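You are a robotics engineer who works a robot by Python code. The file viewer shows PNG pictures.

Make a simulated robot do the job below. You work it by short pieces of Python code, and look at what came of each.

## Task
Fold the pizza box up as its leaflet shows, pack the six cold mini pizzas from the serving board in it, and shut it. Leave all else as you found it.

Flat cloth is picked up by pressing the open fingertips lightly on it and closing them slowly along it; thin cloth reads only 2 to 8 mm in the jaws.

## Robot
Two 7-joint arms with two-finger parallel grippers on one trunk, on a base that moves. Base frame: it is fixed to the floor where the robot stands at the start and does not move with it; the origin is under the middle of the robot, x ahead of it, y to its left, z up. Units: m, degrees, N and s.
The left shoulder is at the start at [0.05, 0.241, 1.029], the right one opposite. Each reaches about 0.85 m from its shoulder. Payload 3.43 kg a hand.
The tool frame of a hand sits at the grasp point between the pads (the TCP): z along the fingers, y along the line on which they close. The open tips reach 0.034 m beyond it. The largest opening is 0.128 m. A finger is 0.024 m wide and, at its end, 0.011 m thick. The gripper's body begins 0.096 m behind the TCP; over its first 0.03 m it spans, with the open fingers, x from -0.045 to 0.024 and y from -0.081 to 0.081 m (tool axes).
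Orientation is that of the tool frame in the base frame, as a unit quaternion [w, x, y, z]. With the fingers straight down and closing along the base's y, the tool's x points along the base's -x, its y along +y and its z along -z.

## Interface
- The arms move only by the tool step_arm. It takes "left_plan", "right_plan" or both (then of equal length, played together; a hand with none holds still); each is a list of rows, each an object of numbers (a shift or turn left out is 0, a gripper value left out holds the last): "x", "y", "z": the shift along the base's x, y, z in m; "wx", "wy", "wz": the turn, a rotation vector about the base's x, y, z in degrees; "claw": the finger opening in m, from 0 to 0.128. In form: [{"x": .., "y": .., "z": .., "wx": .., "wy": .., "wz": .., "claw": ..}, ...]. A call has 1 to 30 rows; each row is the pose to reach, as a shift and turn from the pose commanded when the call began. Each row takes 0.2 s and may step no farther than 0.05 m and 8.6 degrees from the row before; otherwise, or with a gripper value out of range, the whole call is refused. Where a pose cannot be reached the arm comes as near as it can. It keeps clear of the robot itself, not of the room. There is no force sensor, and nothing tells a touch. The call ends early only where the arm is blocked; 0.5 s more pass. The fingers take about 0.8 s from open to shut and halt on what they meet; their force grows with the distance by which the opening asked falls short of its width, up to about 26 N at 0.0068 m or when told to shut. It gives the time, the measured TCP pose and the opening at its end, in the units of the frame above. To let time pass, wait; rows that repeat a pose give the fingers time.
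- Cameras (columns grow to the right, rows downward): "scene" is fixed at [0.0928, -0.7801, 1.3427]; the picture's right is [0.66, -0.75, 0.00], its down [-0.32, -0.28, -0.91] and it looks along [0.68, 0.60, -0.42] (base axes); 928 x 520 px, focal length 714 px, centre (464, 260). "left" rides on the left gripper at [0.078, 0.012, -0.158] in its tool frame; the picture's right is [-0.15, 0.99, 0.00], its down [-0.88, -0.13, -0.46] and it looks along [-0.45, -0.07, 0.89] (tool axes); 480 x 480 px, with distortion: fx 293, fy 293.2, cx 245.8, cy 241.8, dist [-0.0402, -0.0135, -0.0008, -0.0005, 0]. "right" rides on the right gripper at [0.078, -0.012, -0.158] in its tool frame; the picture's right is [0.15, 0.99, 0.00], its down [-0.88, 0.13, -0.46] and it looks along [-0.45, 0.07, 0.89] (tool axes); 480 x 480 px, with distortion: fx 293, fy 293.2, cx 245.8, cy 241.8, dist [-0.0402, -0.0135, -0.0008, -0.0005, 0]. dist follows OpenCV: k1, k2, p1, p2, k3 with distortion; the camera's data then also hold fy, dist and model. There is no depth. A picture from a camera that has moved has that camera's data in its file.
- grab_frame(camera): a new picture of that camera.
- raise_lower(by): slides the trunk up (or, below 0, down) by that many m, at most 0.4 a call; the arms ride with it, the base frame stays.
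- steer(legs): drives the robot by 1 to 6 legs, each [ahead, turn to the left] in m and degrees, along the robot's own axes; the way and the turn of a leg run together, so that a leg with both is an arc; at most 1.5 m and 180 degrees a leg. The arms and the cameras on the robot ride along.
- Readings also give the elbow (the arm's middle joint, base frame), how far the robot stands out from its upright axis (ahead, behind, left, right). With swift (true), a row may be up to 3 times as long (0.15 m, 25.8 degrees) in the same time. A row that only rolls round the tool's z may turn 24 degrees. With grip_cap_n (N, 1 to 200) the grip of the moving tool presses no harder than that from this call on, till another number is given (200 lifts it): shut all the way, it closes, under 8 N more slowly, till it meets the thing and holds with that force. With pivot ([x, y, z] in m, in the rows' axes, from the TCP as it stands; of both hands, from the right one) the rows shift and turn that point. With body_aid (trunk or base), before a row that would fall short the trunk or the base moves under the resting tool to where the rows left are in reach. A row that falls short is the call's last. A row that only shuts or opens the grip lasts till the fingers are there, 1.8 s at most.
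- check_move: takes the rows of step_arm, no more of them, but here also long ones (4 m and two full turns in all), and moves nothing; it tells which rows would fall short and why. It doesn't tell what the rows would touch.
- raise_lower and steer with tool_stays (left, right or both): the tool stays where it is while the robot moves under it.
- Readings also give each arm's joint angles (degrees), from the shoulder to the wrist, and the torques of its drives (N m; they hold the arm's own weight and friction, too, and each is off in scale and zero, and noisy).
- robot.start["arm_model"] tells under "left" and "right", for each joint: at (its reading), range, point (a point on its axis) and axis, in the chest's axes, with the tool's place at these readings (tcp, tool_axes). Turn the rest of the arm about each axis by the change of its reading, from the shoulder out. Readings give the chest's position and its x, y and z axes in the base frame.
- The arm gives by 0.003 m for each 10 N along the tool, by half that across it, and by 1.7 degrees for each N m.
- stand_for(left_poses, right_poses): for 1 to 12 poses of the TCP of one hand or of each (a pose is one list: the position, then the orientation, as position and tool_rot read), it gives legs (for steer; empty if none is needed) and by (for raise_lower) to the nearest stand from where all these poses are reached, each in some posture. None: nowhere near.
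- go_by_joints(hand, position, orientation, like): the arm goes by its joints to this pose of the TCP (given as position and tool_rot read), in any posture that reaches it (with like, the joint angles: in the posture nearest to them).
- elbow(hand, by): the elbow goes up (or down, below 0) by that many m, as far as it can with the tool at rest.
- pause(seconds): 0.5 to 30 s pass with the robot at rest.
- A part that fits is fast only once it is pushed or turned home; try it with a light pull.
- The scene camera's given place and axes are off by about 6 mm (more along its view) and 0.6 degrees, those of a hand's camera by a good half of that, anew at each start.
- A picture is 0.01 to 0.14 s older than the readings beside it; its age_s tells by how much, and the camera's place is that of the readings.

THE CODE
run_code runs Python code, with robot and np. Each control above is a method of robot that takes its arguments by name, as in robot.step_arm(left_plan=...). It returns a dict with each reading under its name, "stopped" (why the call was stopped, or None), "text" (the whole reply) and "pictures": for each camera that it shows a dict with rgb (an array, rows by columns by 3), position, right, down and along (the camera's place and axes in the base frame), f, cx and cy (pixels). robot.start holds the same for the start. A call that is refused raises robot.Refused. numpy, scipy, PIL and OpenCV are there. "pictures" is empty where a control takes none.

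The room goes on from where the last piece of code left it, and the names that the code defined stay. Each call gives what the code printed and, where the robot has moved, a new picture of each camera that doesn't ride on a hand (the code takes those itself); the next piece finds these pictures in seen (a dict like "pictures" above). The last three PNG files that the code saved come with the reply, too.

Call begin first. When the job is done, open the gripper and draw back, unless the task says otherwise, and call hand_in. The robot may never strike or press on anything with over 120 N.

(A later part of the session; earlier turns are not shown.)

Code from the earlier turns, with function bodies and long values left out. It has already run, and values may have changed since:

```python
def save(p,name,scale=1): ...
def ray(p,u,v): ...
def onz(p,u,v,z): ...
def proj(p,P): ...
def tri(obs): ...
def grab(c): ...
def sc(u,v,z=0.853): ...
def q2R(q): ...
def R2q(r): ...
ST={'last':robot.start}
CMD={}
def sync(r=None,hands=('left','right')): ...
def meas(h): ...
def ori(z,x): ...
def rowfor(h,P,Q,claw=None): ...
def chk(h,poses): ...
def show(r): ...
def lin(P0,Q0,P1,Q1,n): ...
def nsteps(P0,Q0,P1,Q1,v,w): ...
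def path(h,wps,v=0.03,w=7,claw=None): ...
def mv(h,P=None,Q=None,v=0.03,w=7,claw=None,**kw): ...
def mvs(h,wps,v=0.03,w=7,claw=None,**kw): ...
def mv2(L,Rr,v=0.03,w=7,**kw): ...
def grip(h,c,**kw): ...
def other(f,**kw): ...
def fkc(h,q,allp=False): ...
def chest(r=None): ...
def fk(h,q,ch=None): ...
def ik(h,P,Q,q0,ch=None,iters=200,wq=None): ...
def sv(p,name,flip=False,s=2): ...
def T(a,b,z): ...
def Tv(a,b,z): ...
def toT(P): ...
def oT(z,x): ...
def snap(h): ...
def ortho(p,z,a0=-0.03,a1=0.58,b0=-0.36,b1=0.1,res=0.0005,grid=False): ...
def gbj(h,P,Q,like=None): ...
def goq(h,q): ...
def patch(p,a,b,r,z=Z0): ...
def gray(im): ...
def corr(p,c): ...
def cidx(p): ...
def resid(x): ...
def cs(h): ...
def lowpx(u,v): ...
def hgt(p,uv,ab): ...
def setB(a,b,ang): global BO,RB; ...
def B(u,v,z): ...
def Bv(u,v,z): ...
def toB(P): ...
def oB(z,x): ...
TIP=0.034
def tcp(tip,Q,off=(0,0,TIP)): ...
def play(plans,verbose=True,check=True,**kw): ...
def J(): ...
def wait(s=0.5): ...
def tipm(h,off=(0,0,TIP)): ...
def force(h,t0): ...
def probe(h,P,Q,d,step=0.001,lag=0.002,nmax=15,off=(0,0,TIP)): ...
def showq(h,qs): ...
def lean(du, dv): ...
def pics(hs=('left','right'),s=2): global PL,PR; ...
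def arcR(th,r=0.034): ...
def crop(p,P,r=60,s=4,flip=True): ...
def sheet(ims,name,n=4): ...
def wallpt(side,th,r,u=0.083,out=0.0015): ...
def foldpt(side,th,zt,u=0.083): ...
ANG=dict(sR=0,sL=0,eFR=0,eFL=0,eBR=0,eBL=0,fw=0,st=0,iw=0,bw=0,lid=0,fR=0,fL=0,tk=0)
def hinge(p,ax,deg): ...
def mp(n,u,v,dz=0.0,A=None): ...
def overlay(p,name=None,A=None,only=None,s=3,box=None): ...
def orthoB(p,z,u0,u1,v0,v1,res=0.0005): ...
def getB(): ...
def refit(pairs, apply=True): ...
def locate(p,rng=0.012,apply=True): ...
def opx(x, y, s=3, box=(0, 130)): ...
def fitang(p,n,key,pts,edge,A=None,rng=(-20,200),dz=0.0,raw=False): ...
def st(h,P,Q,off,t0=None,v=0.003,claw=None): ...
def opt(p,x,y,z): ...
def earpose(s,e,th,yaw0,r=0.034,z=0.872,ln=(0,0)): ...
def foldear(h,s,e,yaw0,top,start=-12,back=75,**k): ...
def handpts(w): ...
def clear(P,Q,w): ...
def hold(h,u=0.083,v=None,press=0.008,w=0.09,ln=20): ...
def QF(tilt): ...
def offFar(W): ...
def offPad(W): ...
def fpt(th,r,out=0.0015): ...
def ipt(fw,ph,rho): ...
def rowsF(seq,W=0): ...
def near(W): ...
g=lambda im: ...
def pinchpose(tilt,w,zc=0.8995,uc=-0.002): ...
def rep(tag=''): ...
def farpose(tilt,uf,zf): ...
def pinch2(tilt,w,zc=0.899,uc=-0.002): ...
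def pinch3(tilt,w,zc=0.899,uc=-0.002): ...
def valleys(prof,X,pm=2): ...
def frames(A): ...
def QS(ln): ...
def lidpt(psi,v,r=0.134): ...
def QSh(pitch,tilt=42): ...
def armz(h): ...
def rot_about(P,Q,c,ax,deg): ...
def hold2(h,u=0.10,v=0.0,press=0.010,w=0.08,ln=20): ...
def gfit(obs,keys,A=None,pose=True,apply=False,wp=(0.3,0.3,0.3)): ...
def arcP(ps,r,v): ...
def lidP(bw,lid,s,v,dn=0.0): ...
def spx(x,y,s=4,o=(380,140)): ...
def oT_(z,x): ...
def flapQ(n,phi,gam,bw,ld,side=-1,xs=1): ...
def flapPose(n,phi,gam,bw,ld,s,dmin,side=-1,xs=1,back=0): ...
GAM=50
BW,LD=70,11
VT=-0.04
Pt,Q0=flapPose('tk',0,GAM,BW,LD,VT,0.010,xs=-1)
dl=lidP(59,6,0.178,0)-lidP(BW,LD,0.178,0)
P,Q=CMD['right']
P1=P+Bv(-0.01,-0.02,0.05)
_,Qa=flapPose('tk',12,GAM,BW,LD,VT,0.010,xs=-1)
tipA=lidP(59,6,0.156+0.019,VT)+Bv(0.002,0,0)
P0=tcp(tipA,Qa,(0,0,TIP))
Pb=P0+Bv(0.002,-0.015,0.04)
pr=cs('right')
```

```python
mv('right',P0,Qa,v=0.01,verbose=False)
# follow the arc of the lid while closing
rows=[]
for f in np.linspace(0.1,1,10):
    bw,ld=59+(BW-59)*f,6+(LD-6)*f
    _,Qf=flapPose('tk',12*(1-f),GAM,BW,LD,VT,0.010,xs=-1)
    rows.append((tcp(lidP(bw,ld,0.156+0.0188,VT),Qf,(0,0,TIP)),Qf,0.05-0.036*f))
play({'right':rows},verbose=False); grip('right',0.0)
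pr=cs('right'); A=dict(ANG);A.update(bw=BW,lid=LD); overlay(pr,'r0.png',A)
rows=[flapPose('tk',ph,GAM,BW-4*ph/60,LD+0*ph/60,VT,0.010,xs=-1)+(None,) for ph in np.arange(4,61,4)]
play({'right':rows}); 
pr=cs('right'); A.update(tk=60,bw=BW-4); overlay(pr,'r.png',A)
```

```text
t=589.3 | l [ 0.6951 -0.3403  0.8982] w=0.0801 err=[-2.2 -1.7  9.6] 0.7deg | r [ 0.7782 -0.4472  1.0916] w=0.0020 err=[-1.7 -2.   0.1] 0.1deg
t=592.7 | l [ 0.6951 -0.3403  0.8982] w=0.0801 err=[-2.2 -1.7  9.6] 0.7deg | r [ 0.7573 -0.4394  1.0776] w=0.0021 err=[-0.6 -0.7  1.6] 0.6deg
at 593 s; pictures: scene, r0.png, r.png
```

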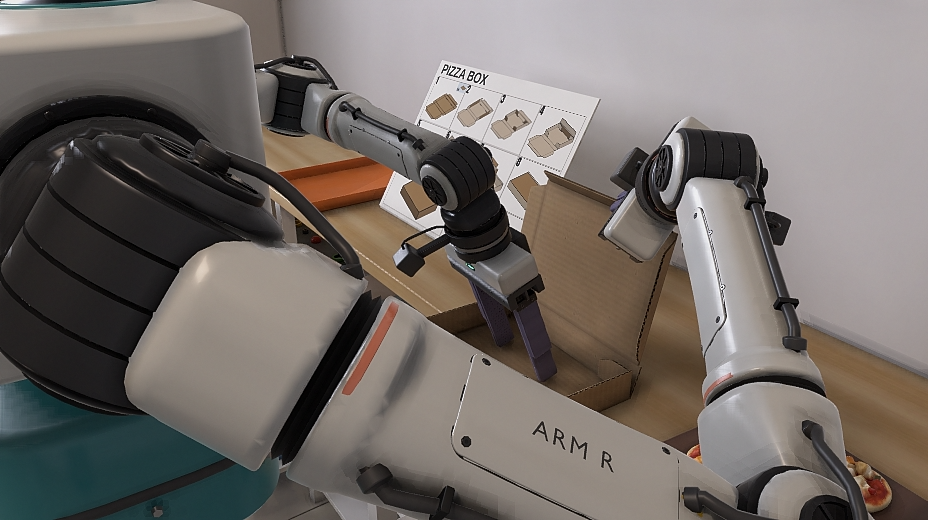

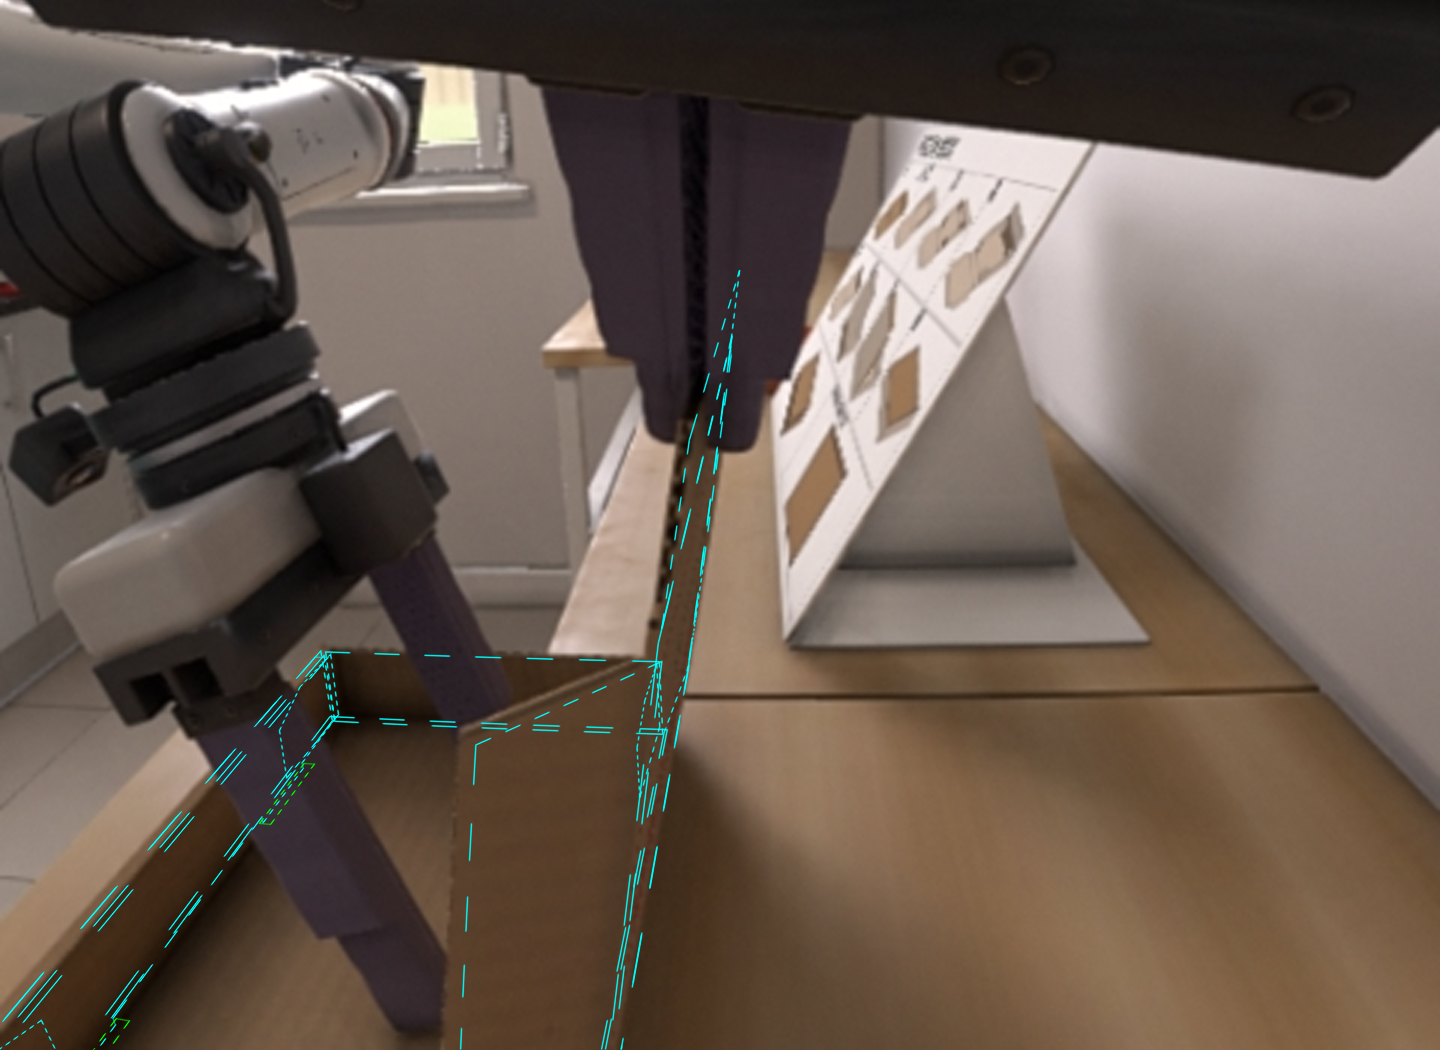

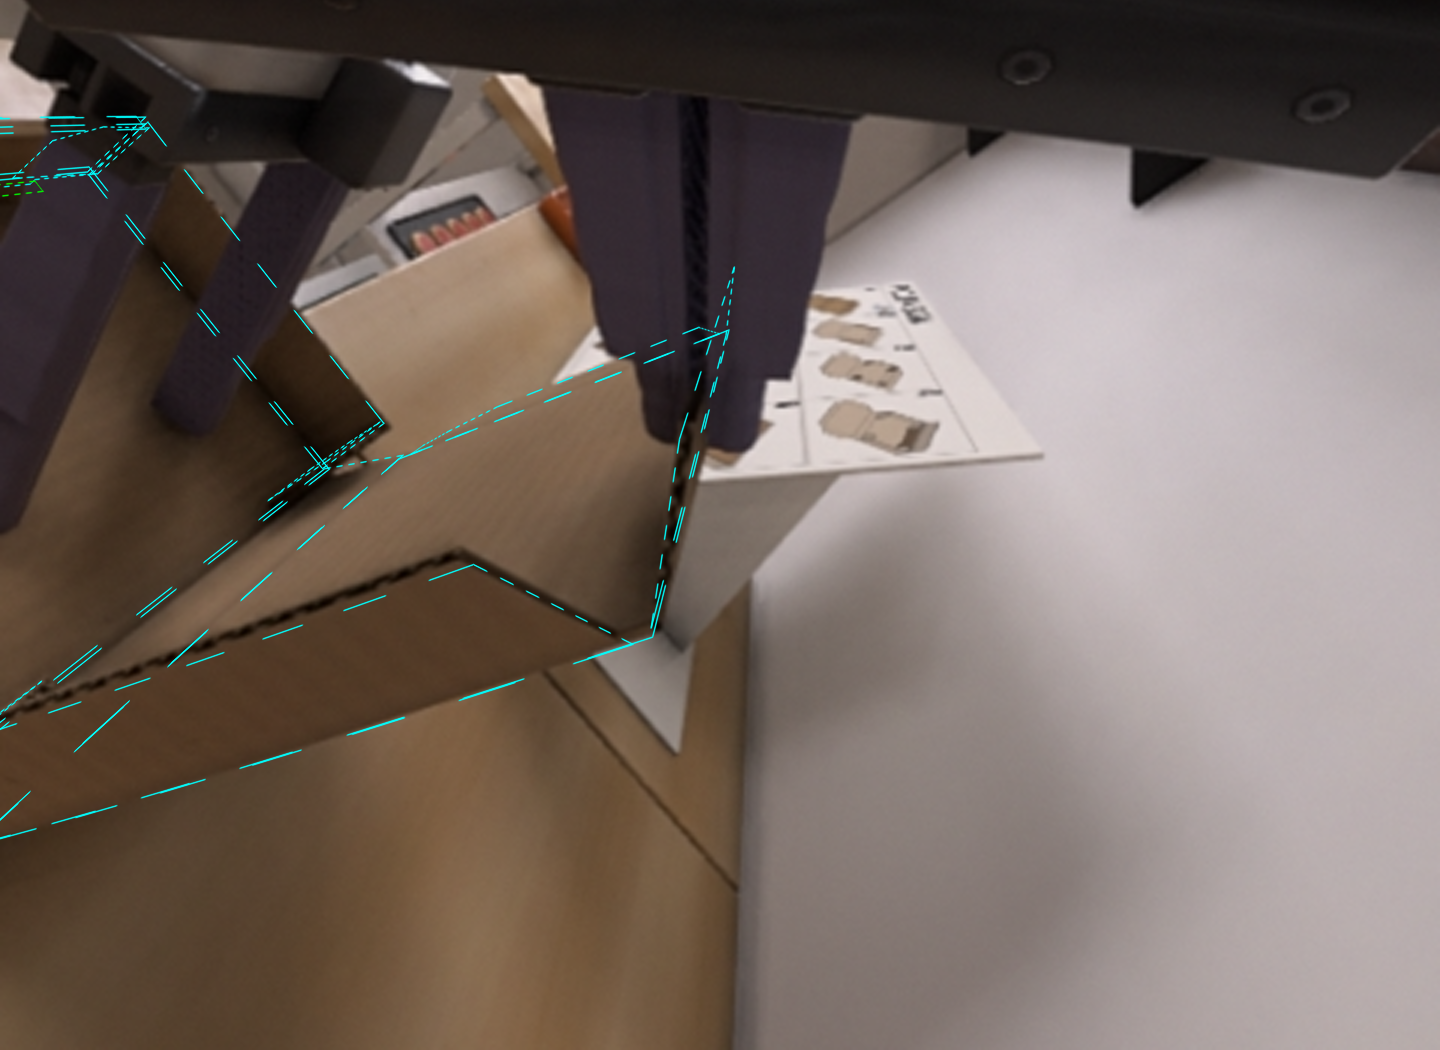

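```python
armz('right')
rows=[flapPose('tk',60+35*f,GAM,66-4*f,11-2*f,VT,0.010,xs=-1)+(None,) for f in np.linspace(0.1,1,10)]
play({'right':rows}); armz('right'); J()
q,e=ik('right',*flapPose('tk',121,GAM,60,8,VT,0.010,xs=-1),ST['last']['right_joint angles']); _,_,pts,_=fk('right',q); print(q.round(0),toT(pts[3]),toT(pts[5]))
pr=cs('right'); A.update(tk=95,bw=62,lid=9); overlay(pr,'r.png',A)
```

```text
right elbow [-0.049 -0.587  1.073] wrist [ 0.14  -0.379  1.18 ] chest z 1.2204
t=595.0 | l [ 0.6951 -0.3404  0.8982] w=0.0801 err=[-2.2 -1.8  9.6] 0.7deg | r [ 0.7643 -0.4417  1.0554] w=0.0019 err=[-1.6 -0.6  2.9] 0.5deg
right elbow [-0.09  -0.594  1.033] wrist [ 0.112 -0.379  1.091] chest z 1.2204
L [76.9, 25.1, -93.7, 105.4, 55.6, -80.7, 81.3] R [39.9, 37.6, -49.8, 106.8, 51.8, -22.0, -76.8]
[ 39.  37. -60.  97.  45.   7. -90.] [-0.0935 -0.5907  1.0274] [ 0.119  -0.3788  1.0091]
at 595 s; pictures: scene, r.png
```

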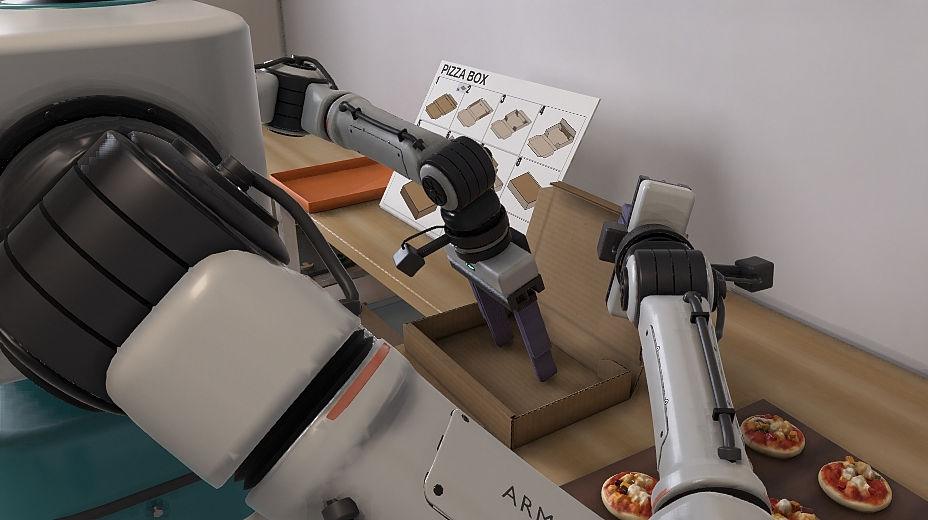

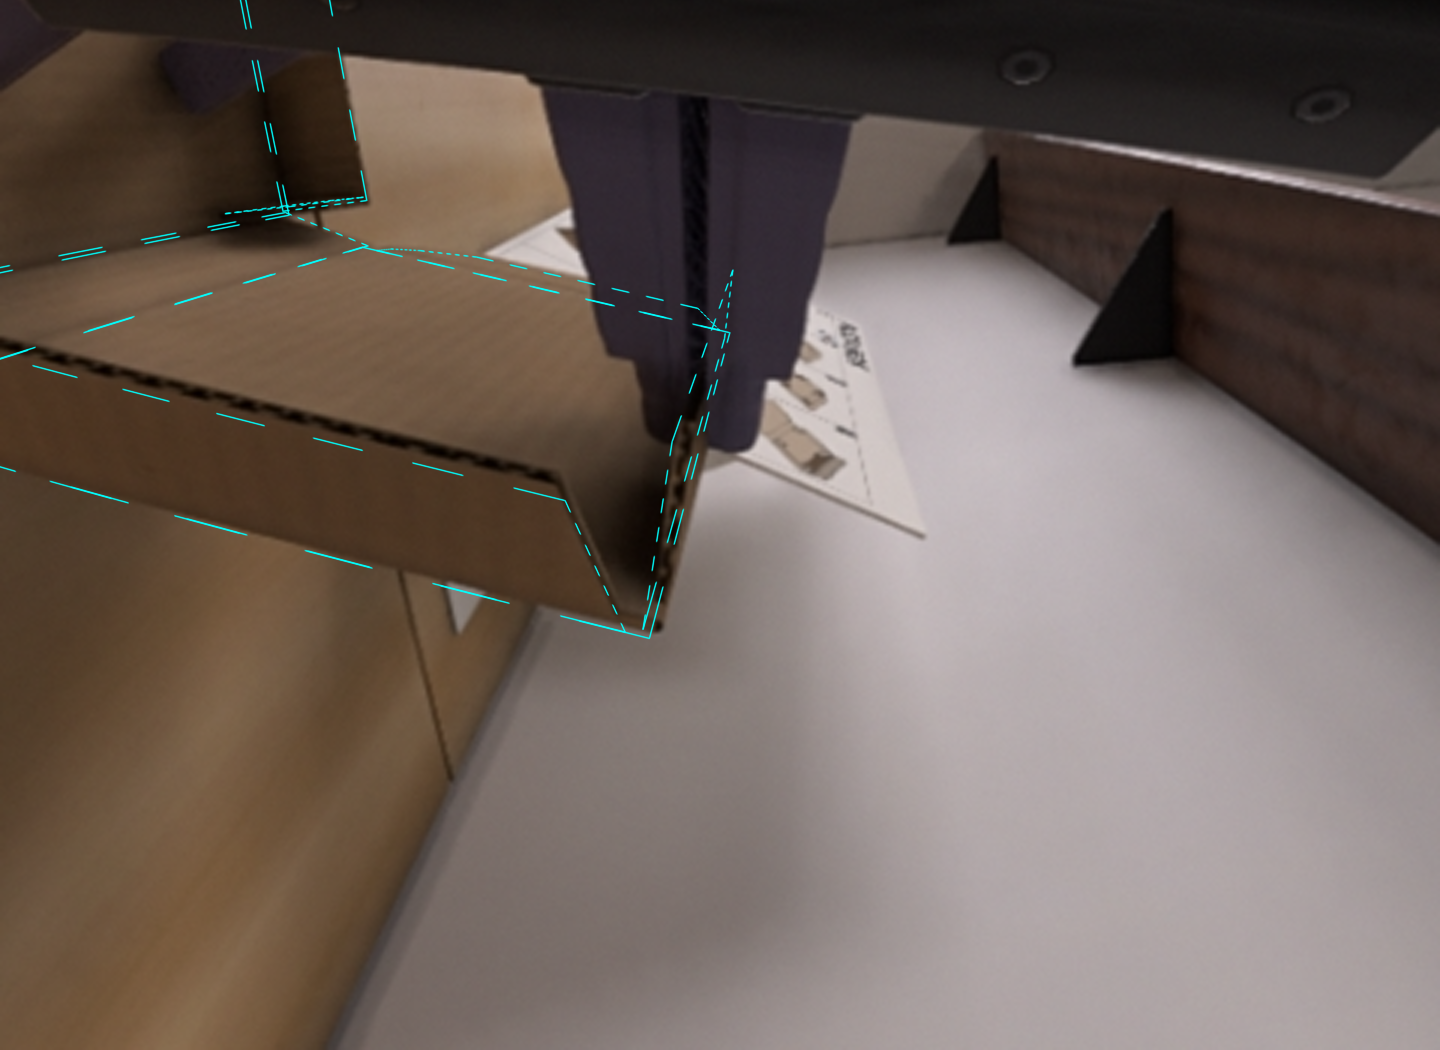

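```python
rows=[flapPose('tk',95+29*f,GAM,62-2*f,9-1*f,VT,0.010,xs=-1)+(None,) for f in np.linspace(0.125,1,8)]
play({'right':rows}); armz('right')
pr=cs('right'); A.update(tk=124,bw=60,lid=8); overlay(pr,'r0.png',A)
rows=[flapPose('tk',124-43*f,GAM,60-1*f,8-1*f,VT,0.010,xs=-1)+(None,) for f in np.linspace(0.1,1,10)]
play({'right':rows}); grip('right',0.03)
P,Q=CMD['right']; mv('right',P+Q.apply([0,0,-0.06]),Q,v=0.015)
pr=cs('right'); A.update(tk=81,bw=59,lid=7); overlay(pr,'r.png',A)
```

```text
t=597.0 | l [ 0.695  -0.3404  0.8982] w=0.0801 err=[-2.3 -1.8  9.6] 0.7deg | r [ 0.7722 -0.4445  1.0342] w=0.0019 err=[-1.8 -1.   3.5] 0.5deg
right elbow [-0.095 -0.588  1.023] wrist [ 0.12  -0.379  1.001] chest z 1.2204
t=599.4 | l [ 0.6959 -0.3412  0.8987] w=0.0801 err=[-1.4 -2.6 10.1] 0.7deg | r [ 0.7843 -0.4485  1.0601] w=0.0019 err=[-0.5 -1.8  1.3] 0.5deg
t=600.3 | l [ 0.6959 -0.3412  0.8987] w=0.0801 err=[-1.4 -2.6 10.1] 0.7deg | r [ 0.7838 -0.4485  1.0597] w=0.0299 err=[-1.  -1.8  0.9] 0.3deg
t=601.4 | l [ 0.6959 -0.3412  0.8987] w=0.0801 err=[-1.4 -2.6 10.1] 0.7deg | r [ 0.7391 -0.4833  1.0813] w=0.0299 err=[-1.8 -1.7  1.5] 0.3deg
at 601 s; pictures: scene, r0.png, r.png
```

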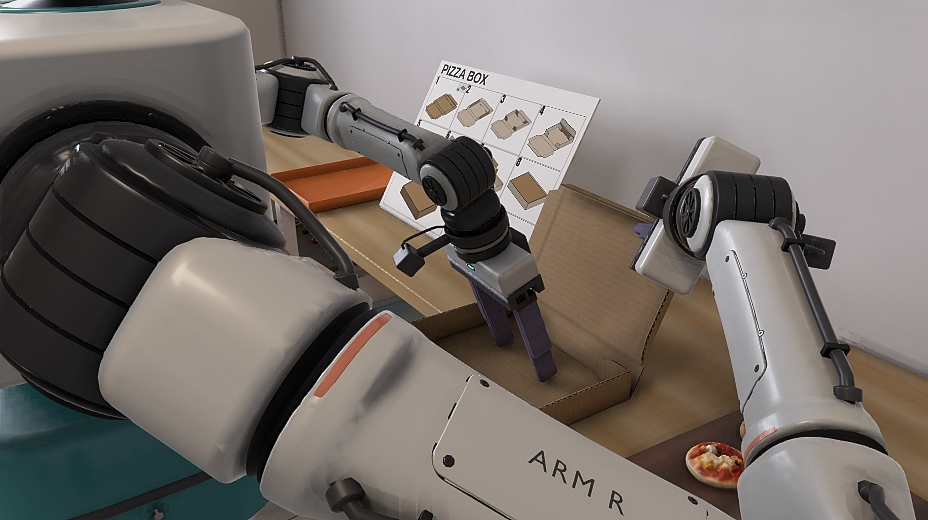

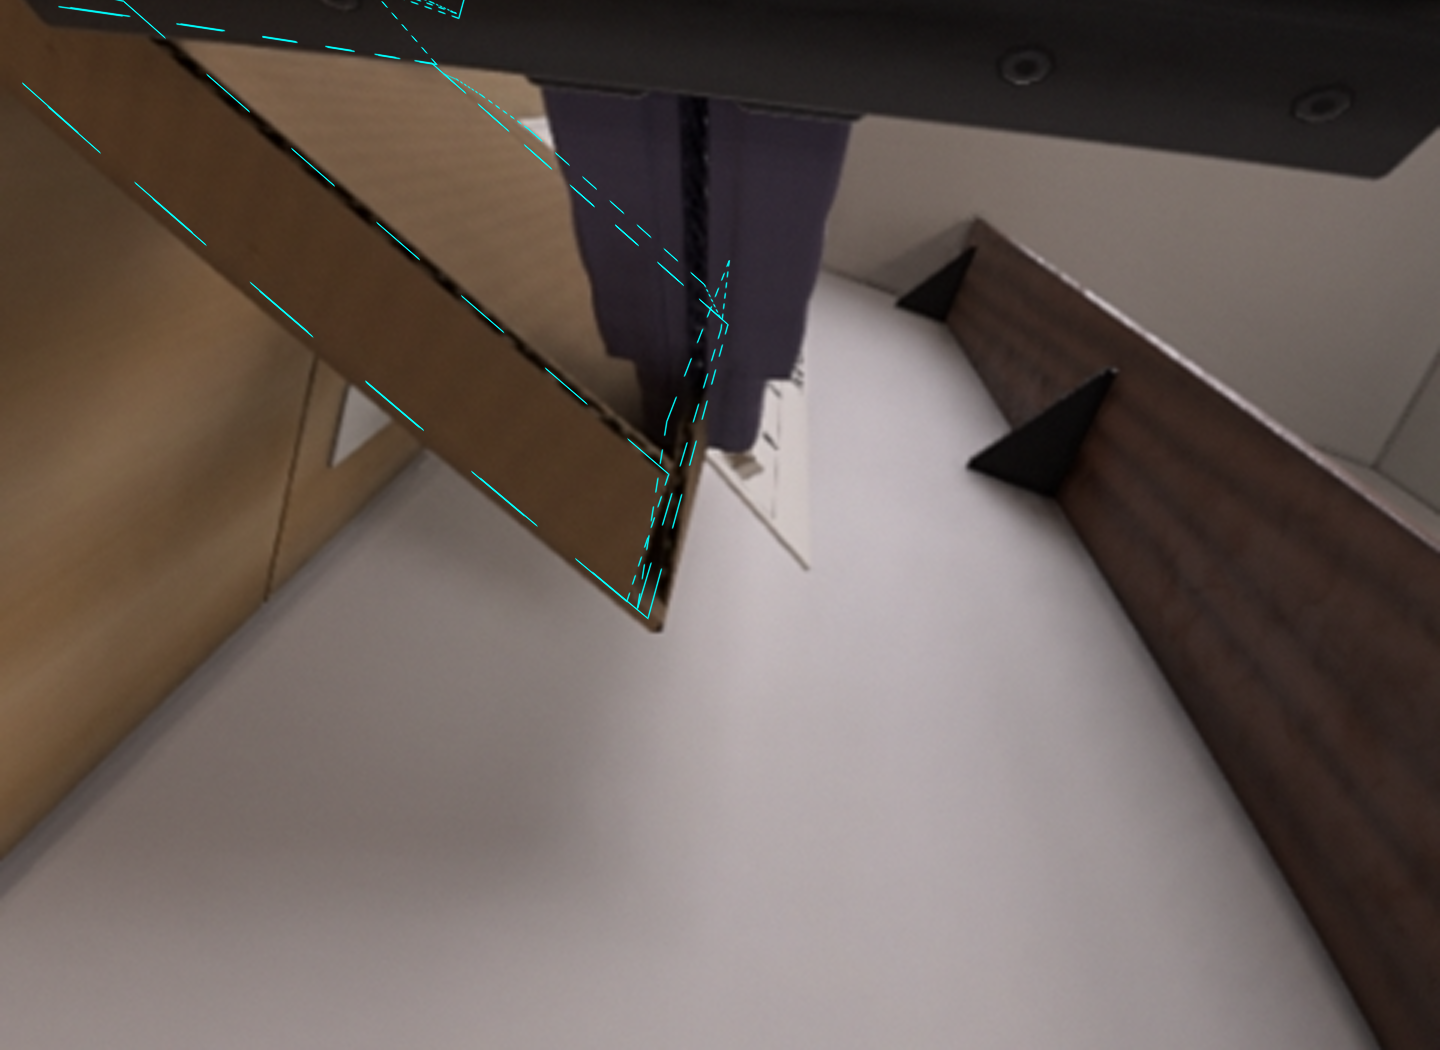

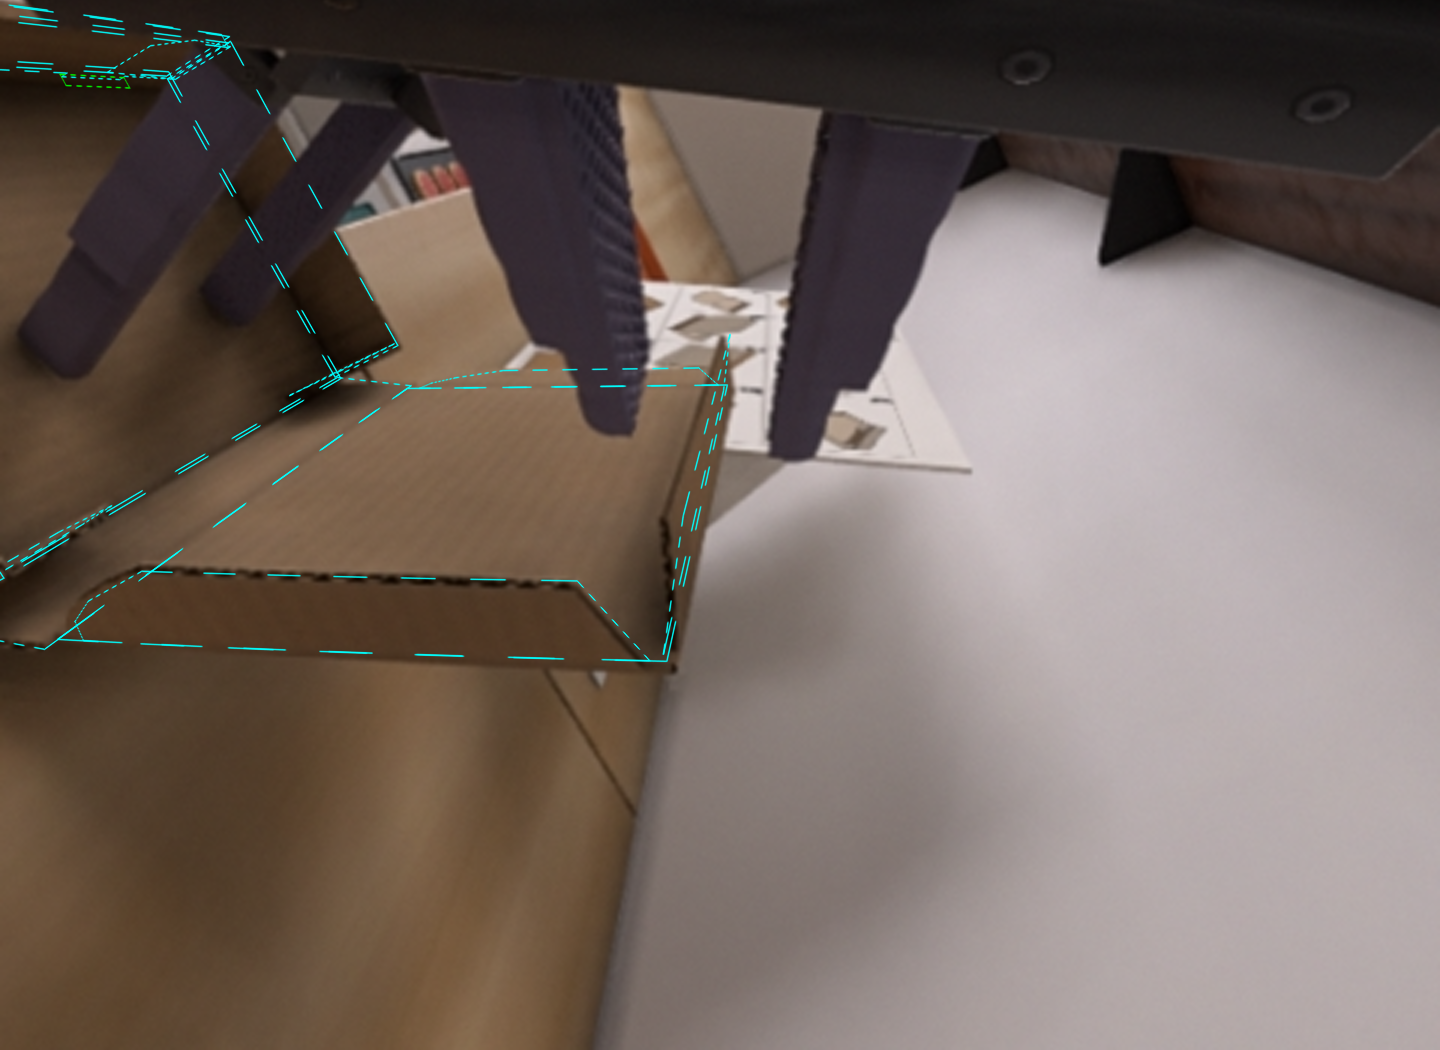

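```python
ANG.update(tk=88,bw=59,lid=7)
P,Q=CMD['left']; mv('left',P+Bv(0,0,0.03),Q,v=0.005,verbose=False); mv('left',P+Bv(-0.02,0,0.10),Q,v=0.02,verbose=False)
Ql=oB(lean(10,-15),(-1,0,0)); mv('left',B(0.10,0.17,1.04),Ql,v=0.025,claw=0.055)
Qh=oB(lean(20,0),(-1,0,0))
P,Q=CMD['right']
mvs('right',[(P+Bv(-0.04,-0.03,0.01),Q),(B(0.08,-0.05,1.02),Qh)],v=0.02,w=6,claw=0.08); J()
p=cs('scene'); pr=cs('right'); pl=cs('left')
overlay(p,'s.png',s=4,box=(380,140,740,460));overlay(pr,'r.png');overlay(pl,'l.png')
```

```text
t=606.0 | l [ 0.7407 -0.1878  1.0404] w=0.0553 err=[-0.3 -0.   0.4] 0.2deg | r [ 0.7413 -0.4832  1.0813] w=0.0299 err=[ 0.4 -1.6  1.5] 0.3deg
t=611.5 | l [ 0.7406 -0.1881  1.0401] w=0.0553 err=[-0.4 -0.3  0.1] 0.2deg | r [ 0.6589 -0.3936  1.0213] w=0.0805 err=[-0.9 -0.4  1.3] 0.1deg
L [84.6, 57.0, -74.5, 107.6, 92.6, -83.7, 50.9] R [66.7, 8.0, -61.4, 104.8, 49.3, -115.7, 76.6]
at 612 s; pictures: scene, s.png, r.png, l.png
```

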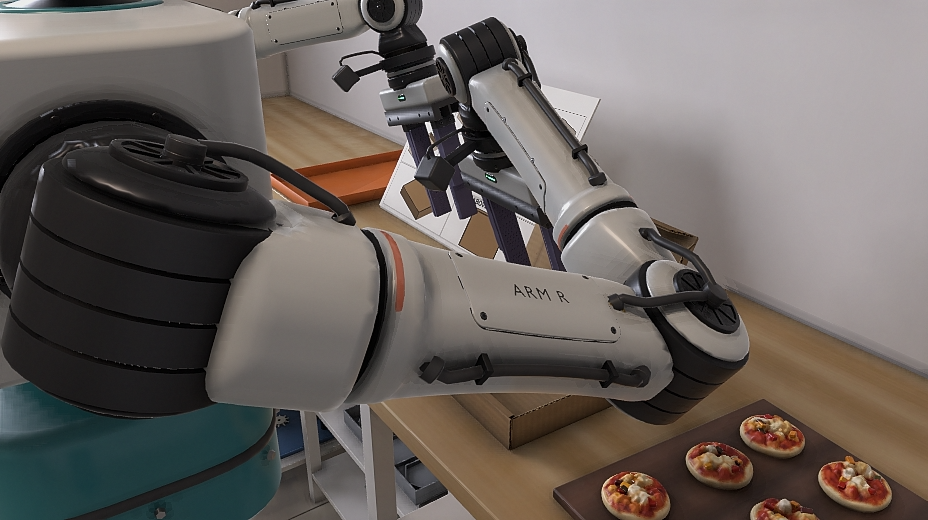

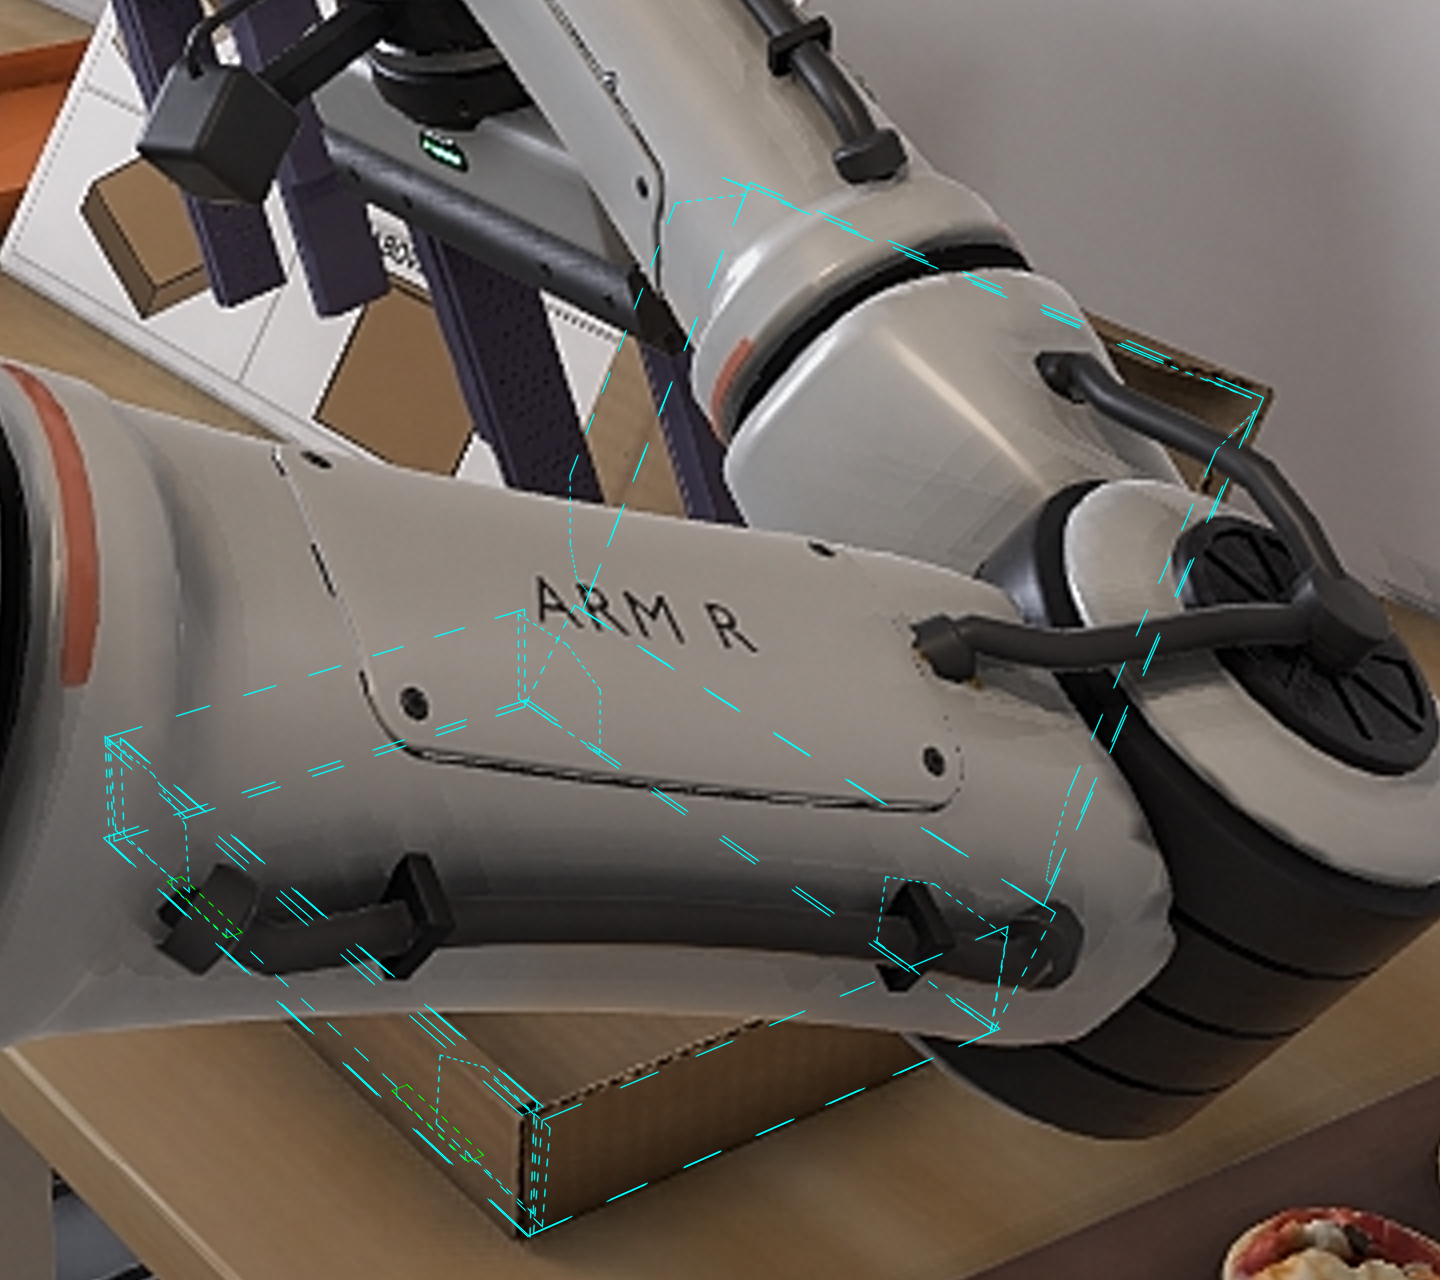

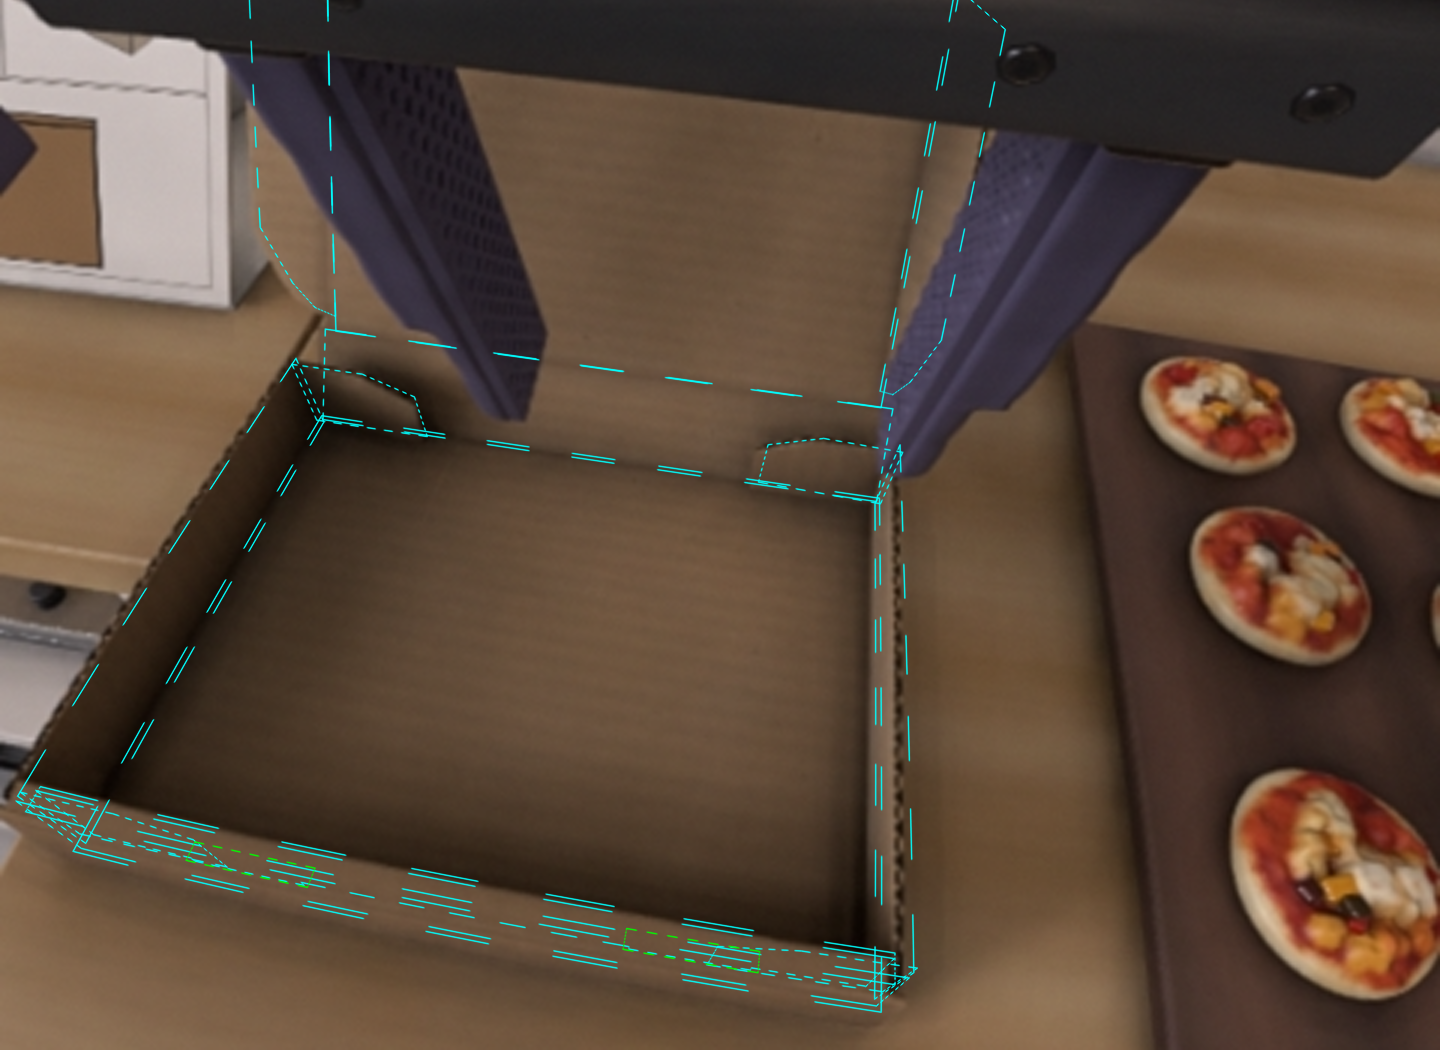

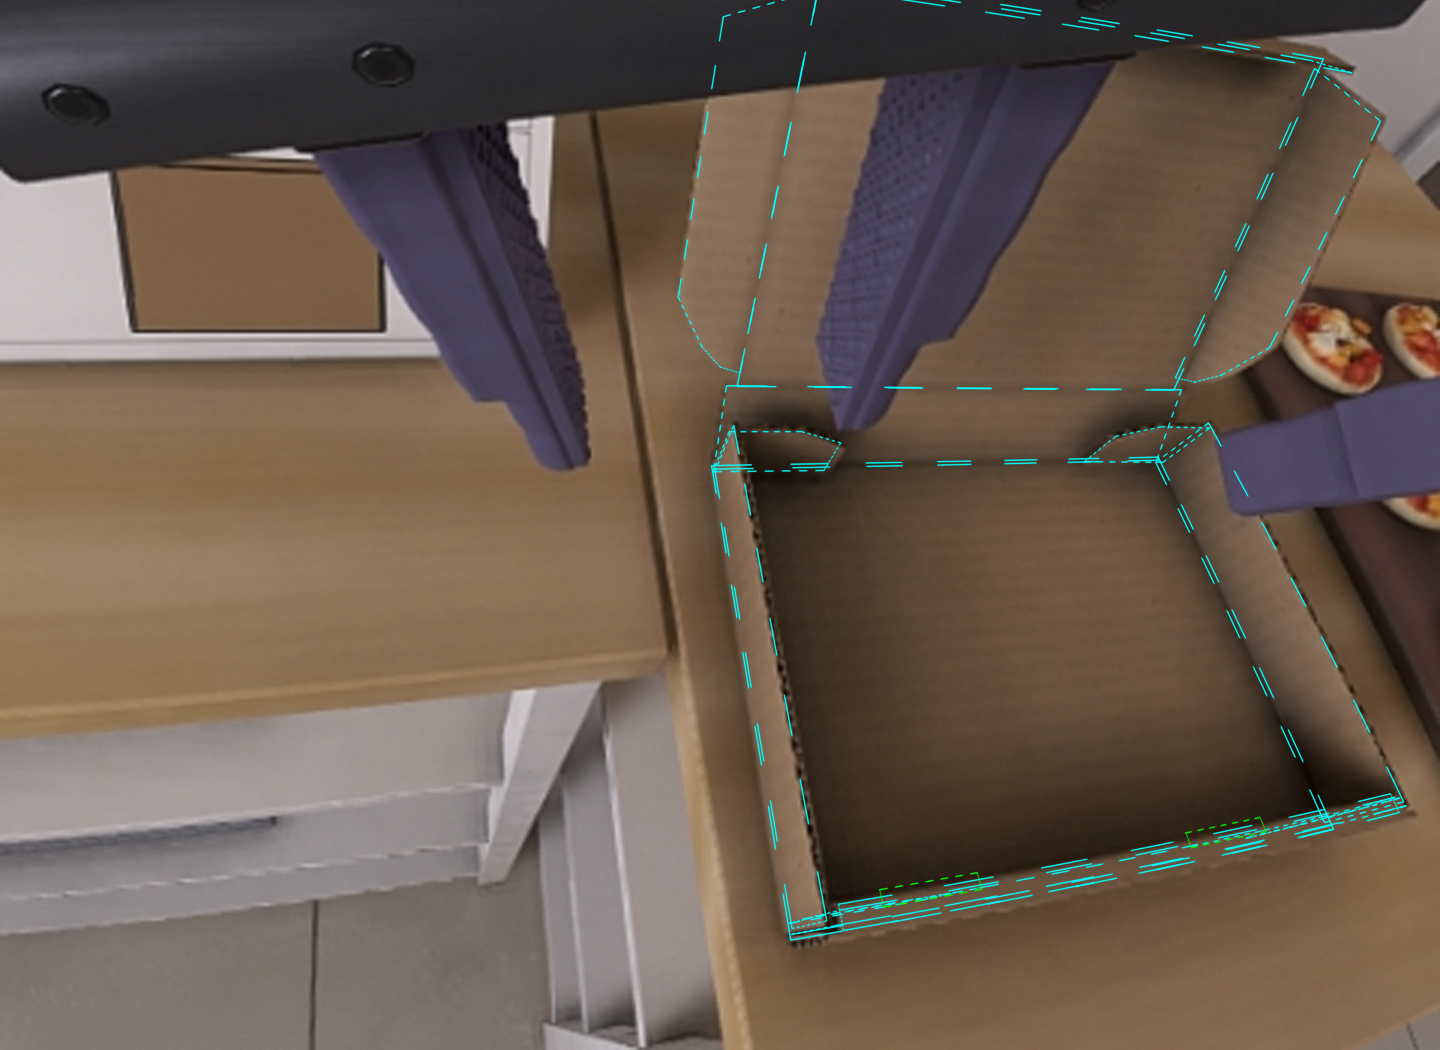

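```python
hold2('right',u=0.10,v=-0.025); J()
GAM=58; BW,LD=73,13; S=0.083
Pt,Q0=flapPose('fL',0,GAM,BW,LD,S,0.007)
_,Qa=flapPose('fL',0,GAM,BW+10,LD,S,0.007)
P0=tcp(lidP(59,7,S,0.1085+0.0168)+Bv(0.003,0,0),Qa,(0,0,TIP)); Pb=P0+Bv(0.0,0.035,0); Pc=Pb+Bv(-0.06,0,0.01)
for P in (Pc,Pb,P0): print(toB(P),clear(P,Qa,0.06))
print(chk('left',[(Pc,Qa),(Pb,Qa),(P0,Qa),(Pt,Q0)]+[flapPose('fL',ph,GAM,BW-6*ph/100,LD-3*ph/100,S,0.007) for ph in (25,50,75,103)]))
mv('left',Pc,Qa,v=0.02,w=7,claw=0.06); J()
pl=cs('left'); overlay(pl,'l.png')
```

```text
hold [-4.1414 -5.3492 21.1792] [ 0.0997 -0.0262  0.8628]
L [84.5, 57.0, -74.5, 107.6, 92.5, -83.6, 50.9] R [68.1, 9.4, -83.7, 94.2, 48.4, -91.5, 82.7]
[0.1594 0.1783 1.0086] {'leaf': np.float64(0.07), 'wall': np.float64(0.231), 'body_z': np.float64(0.205)}
[0.2194 0.1783 0.9986] {'leaf': np.float64(0.013), 'wall': np.float64(0.171), 'body_z': np.float64(0.195)}
[0.2194 0.1433 0.9986] {'leaf': np.float64(0.028), 'wall': np.float64(0.172), 'body_z': np.float64(0.195)}
every row is in reach
t=620.1 | l [ 0.7981 -0.1959  1.0089] w=0.0605 err=[-2.3  0.6  0.3] 0.2deg | r [ 0.6842 -0.3753  0.8985] w=0.0802 err=[-0.6 -0.8  9.9] 0.4deg
L [73.3, 52.6, -67.3, 83.9, 105.0, -78.1, -64.7] R [68.1, 9.3, -83.7, 94.2, 48.4, -91.5, 82.6]
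at 620 s; pictures: scene, l.png
```

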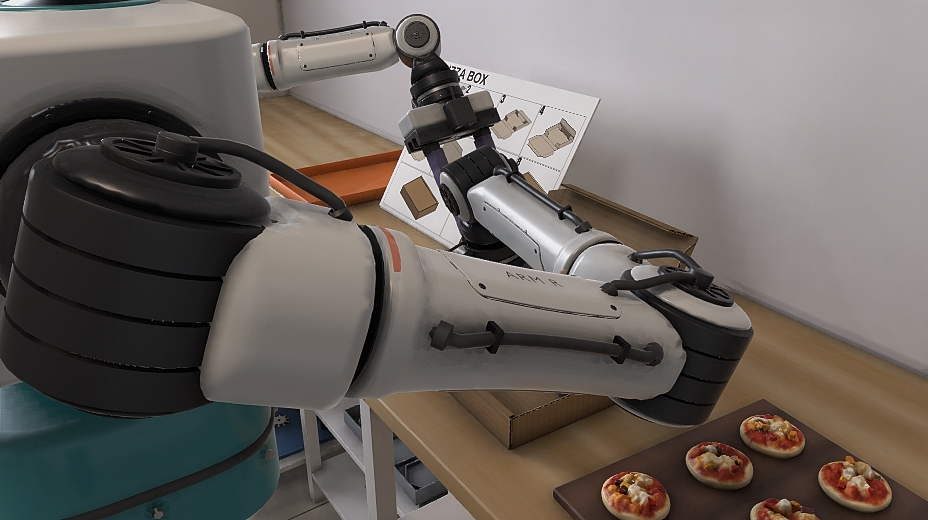

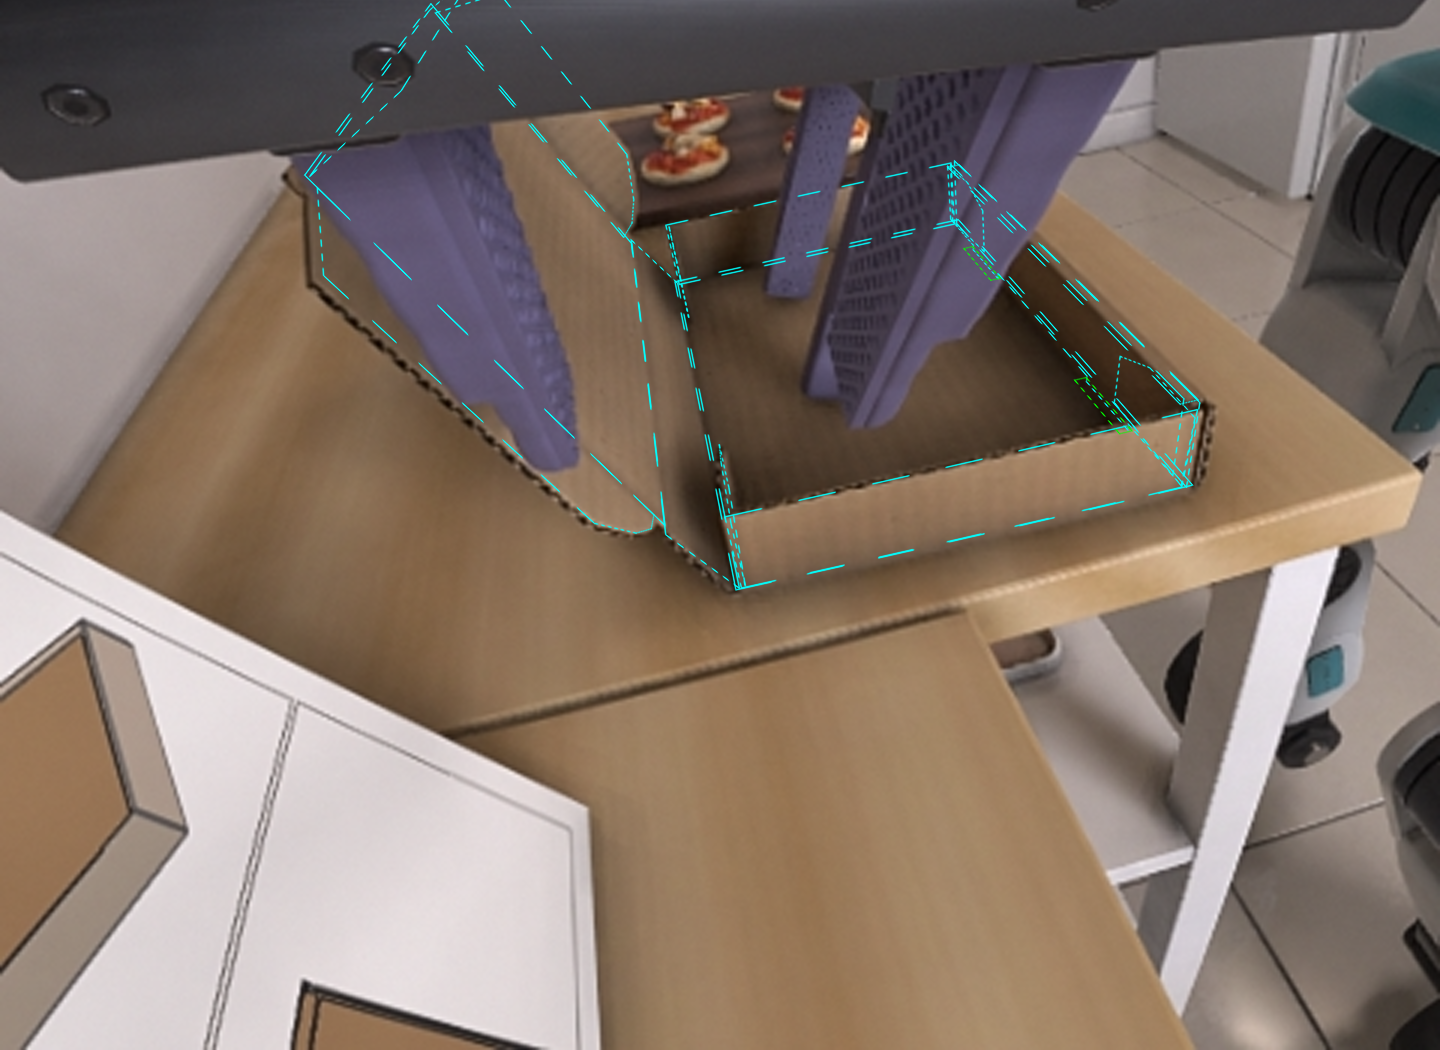

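```python
P0=tcp(lidP(59,7,S,0.1085+0.0168)+Bv(-0.009,0,0.002),Qa,(0,0,TIP)); Pb=P0+Bv(0.0,0.030,0)
print(clear(Pb,Qa,0.06))
mv('left',Pb,Qa,v=0.012,verbose=False); pl=cs('left'); overlay(pl,'l0.png')
mv('left',P0,Qa,v=0.01,verbose=False)
rows=[]
for f in np.linspace(0.1,1,10):
    bw,ld=59+(BW-59)*f,7+(LD-7)*f
    _,Qf=flapPose('fL',0,GAM,BW+10*(1-f),LD,S,0.007)
    rows.append((tcp(lidP(bw,ld,S,0.1085+0.0168)+Bv(-0.009,0,0.002)*(1-f),Qf,(0,0,TIP)),Qf,0.06-0.046*f))
play({'left':rows},verbose=False); grip('left',0.0,grip_cap_n=200)
pl=cs('left'); A=dict(ANG);A.update(bw=BW,lid=LD); overlay(pl,'l1.png',A)
rows=[flapPose('fL',ph,GAM,BW-3*ph/52,LD-1.5*ph/52,S,0.007)+(None,) for ph in np.arange(4,53,4)]
play({'left':rows}); 
pl=cs('left'); A.update(fL=52,bw=BW-3,lid=LD-1.5); overlay(pl,'l.png',A)
```

```text
{'leaf': np.float64(0.025), 'wall': np.float64(0.183), 'body_z': np.float64(0.197)}
t=625.3 | l [ 0.8134 -0.2368  1.0102] w=0.0021 err=[-1.6  0.5  0.7] 0.2deg | r [ 0.6846 -0.3745  0.8988] w=0.0802 err=[-0.2 -0.  10.2] 0.5deg
t=628.4 | l [ 0.7945 -0.2447  1.0133] w=0.0020 err=[-0.9  0.8  1.3] 0.3deg | r [ 0.6847 -0.3744  0.8988] w=0.0802 err=[-0.1  0.1 10.2] 0.5deg
at 628 s; pictures: scene, l0.png, l1.png, l.png
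```

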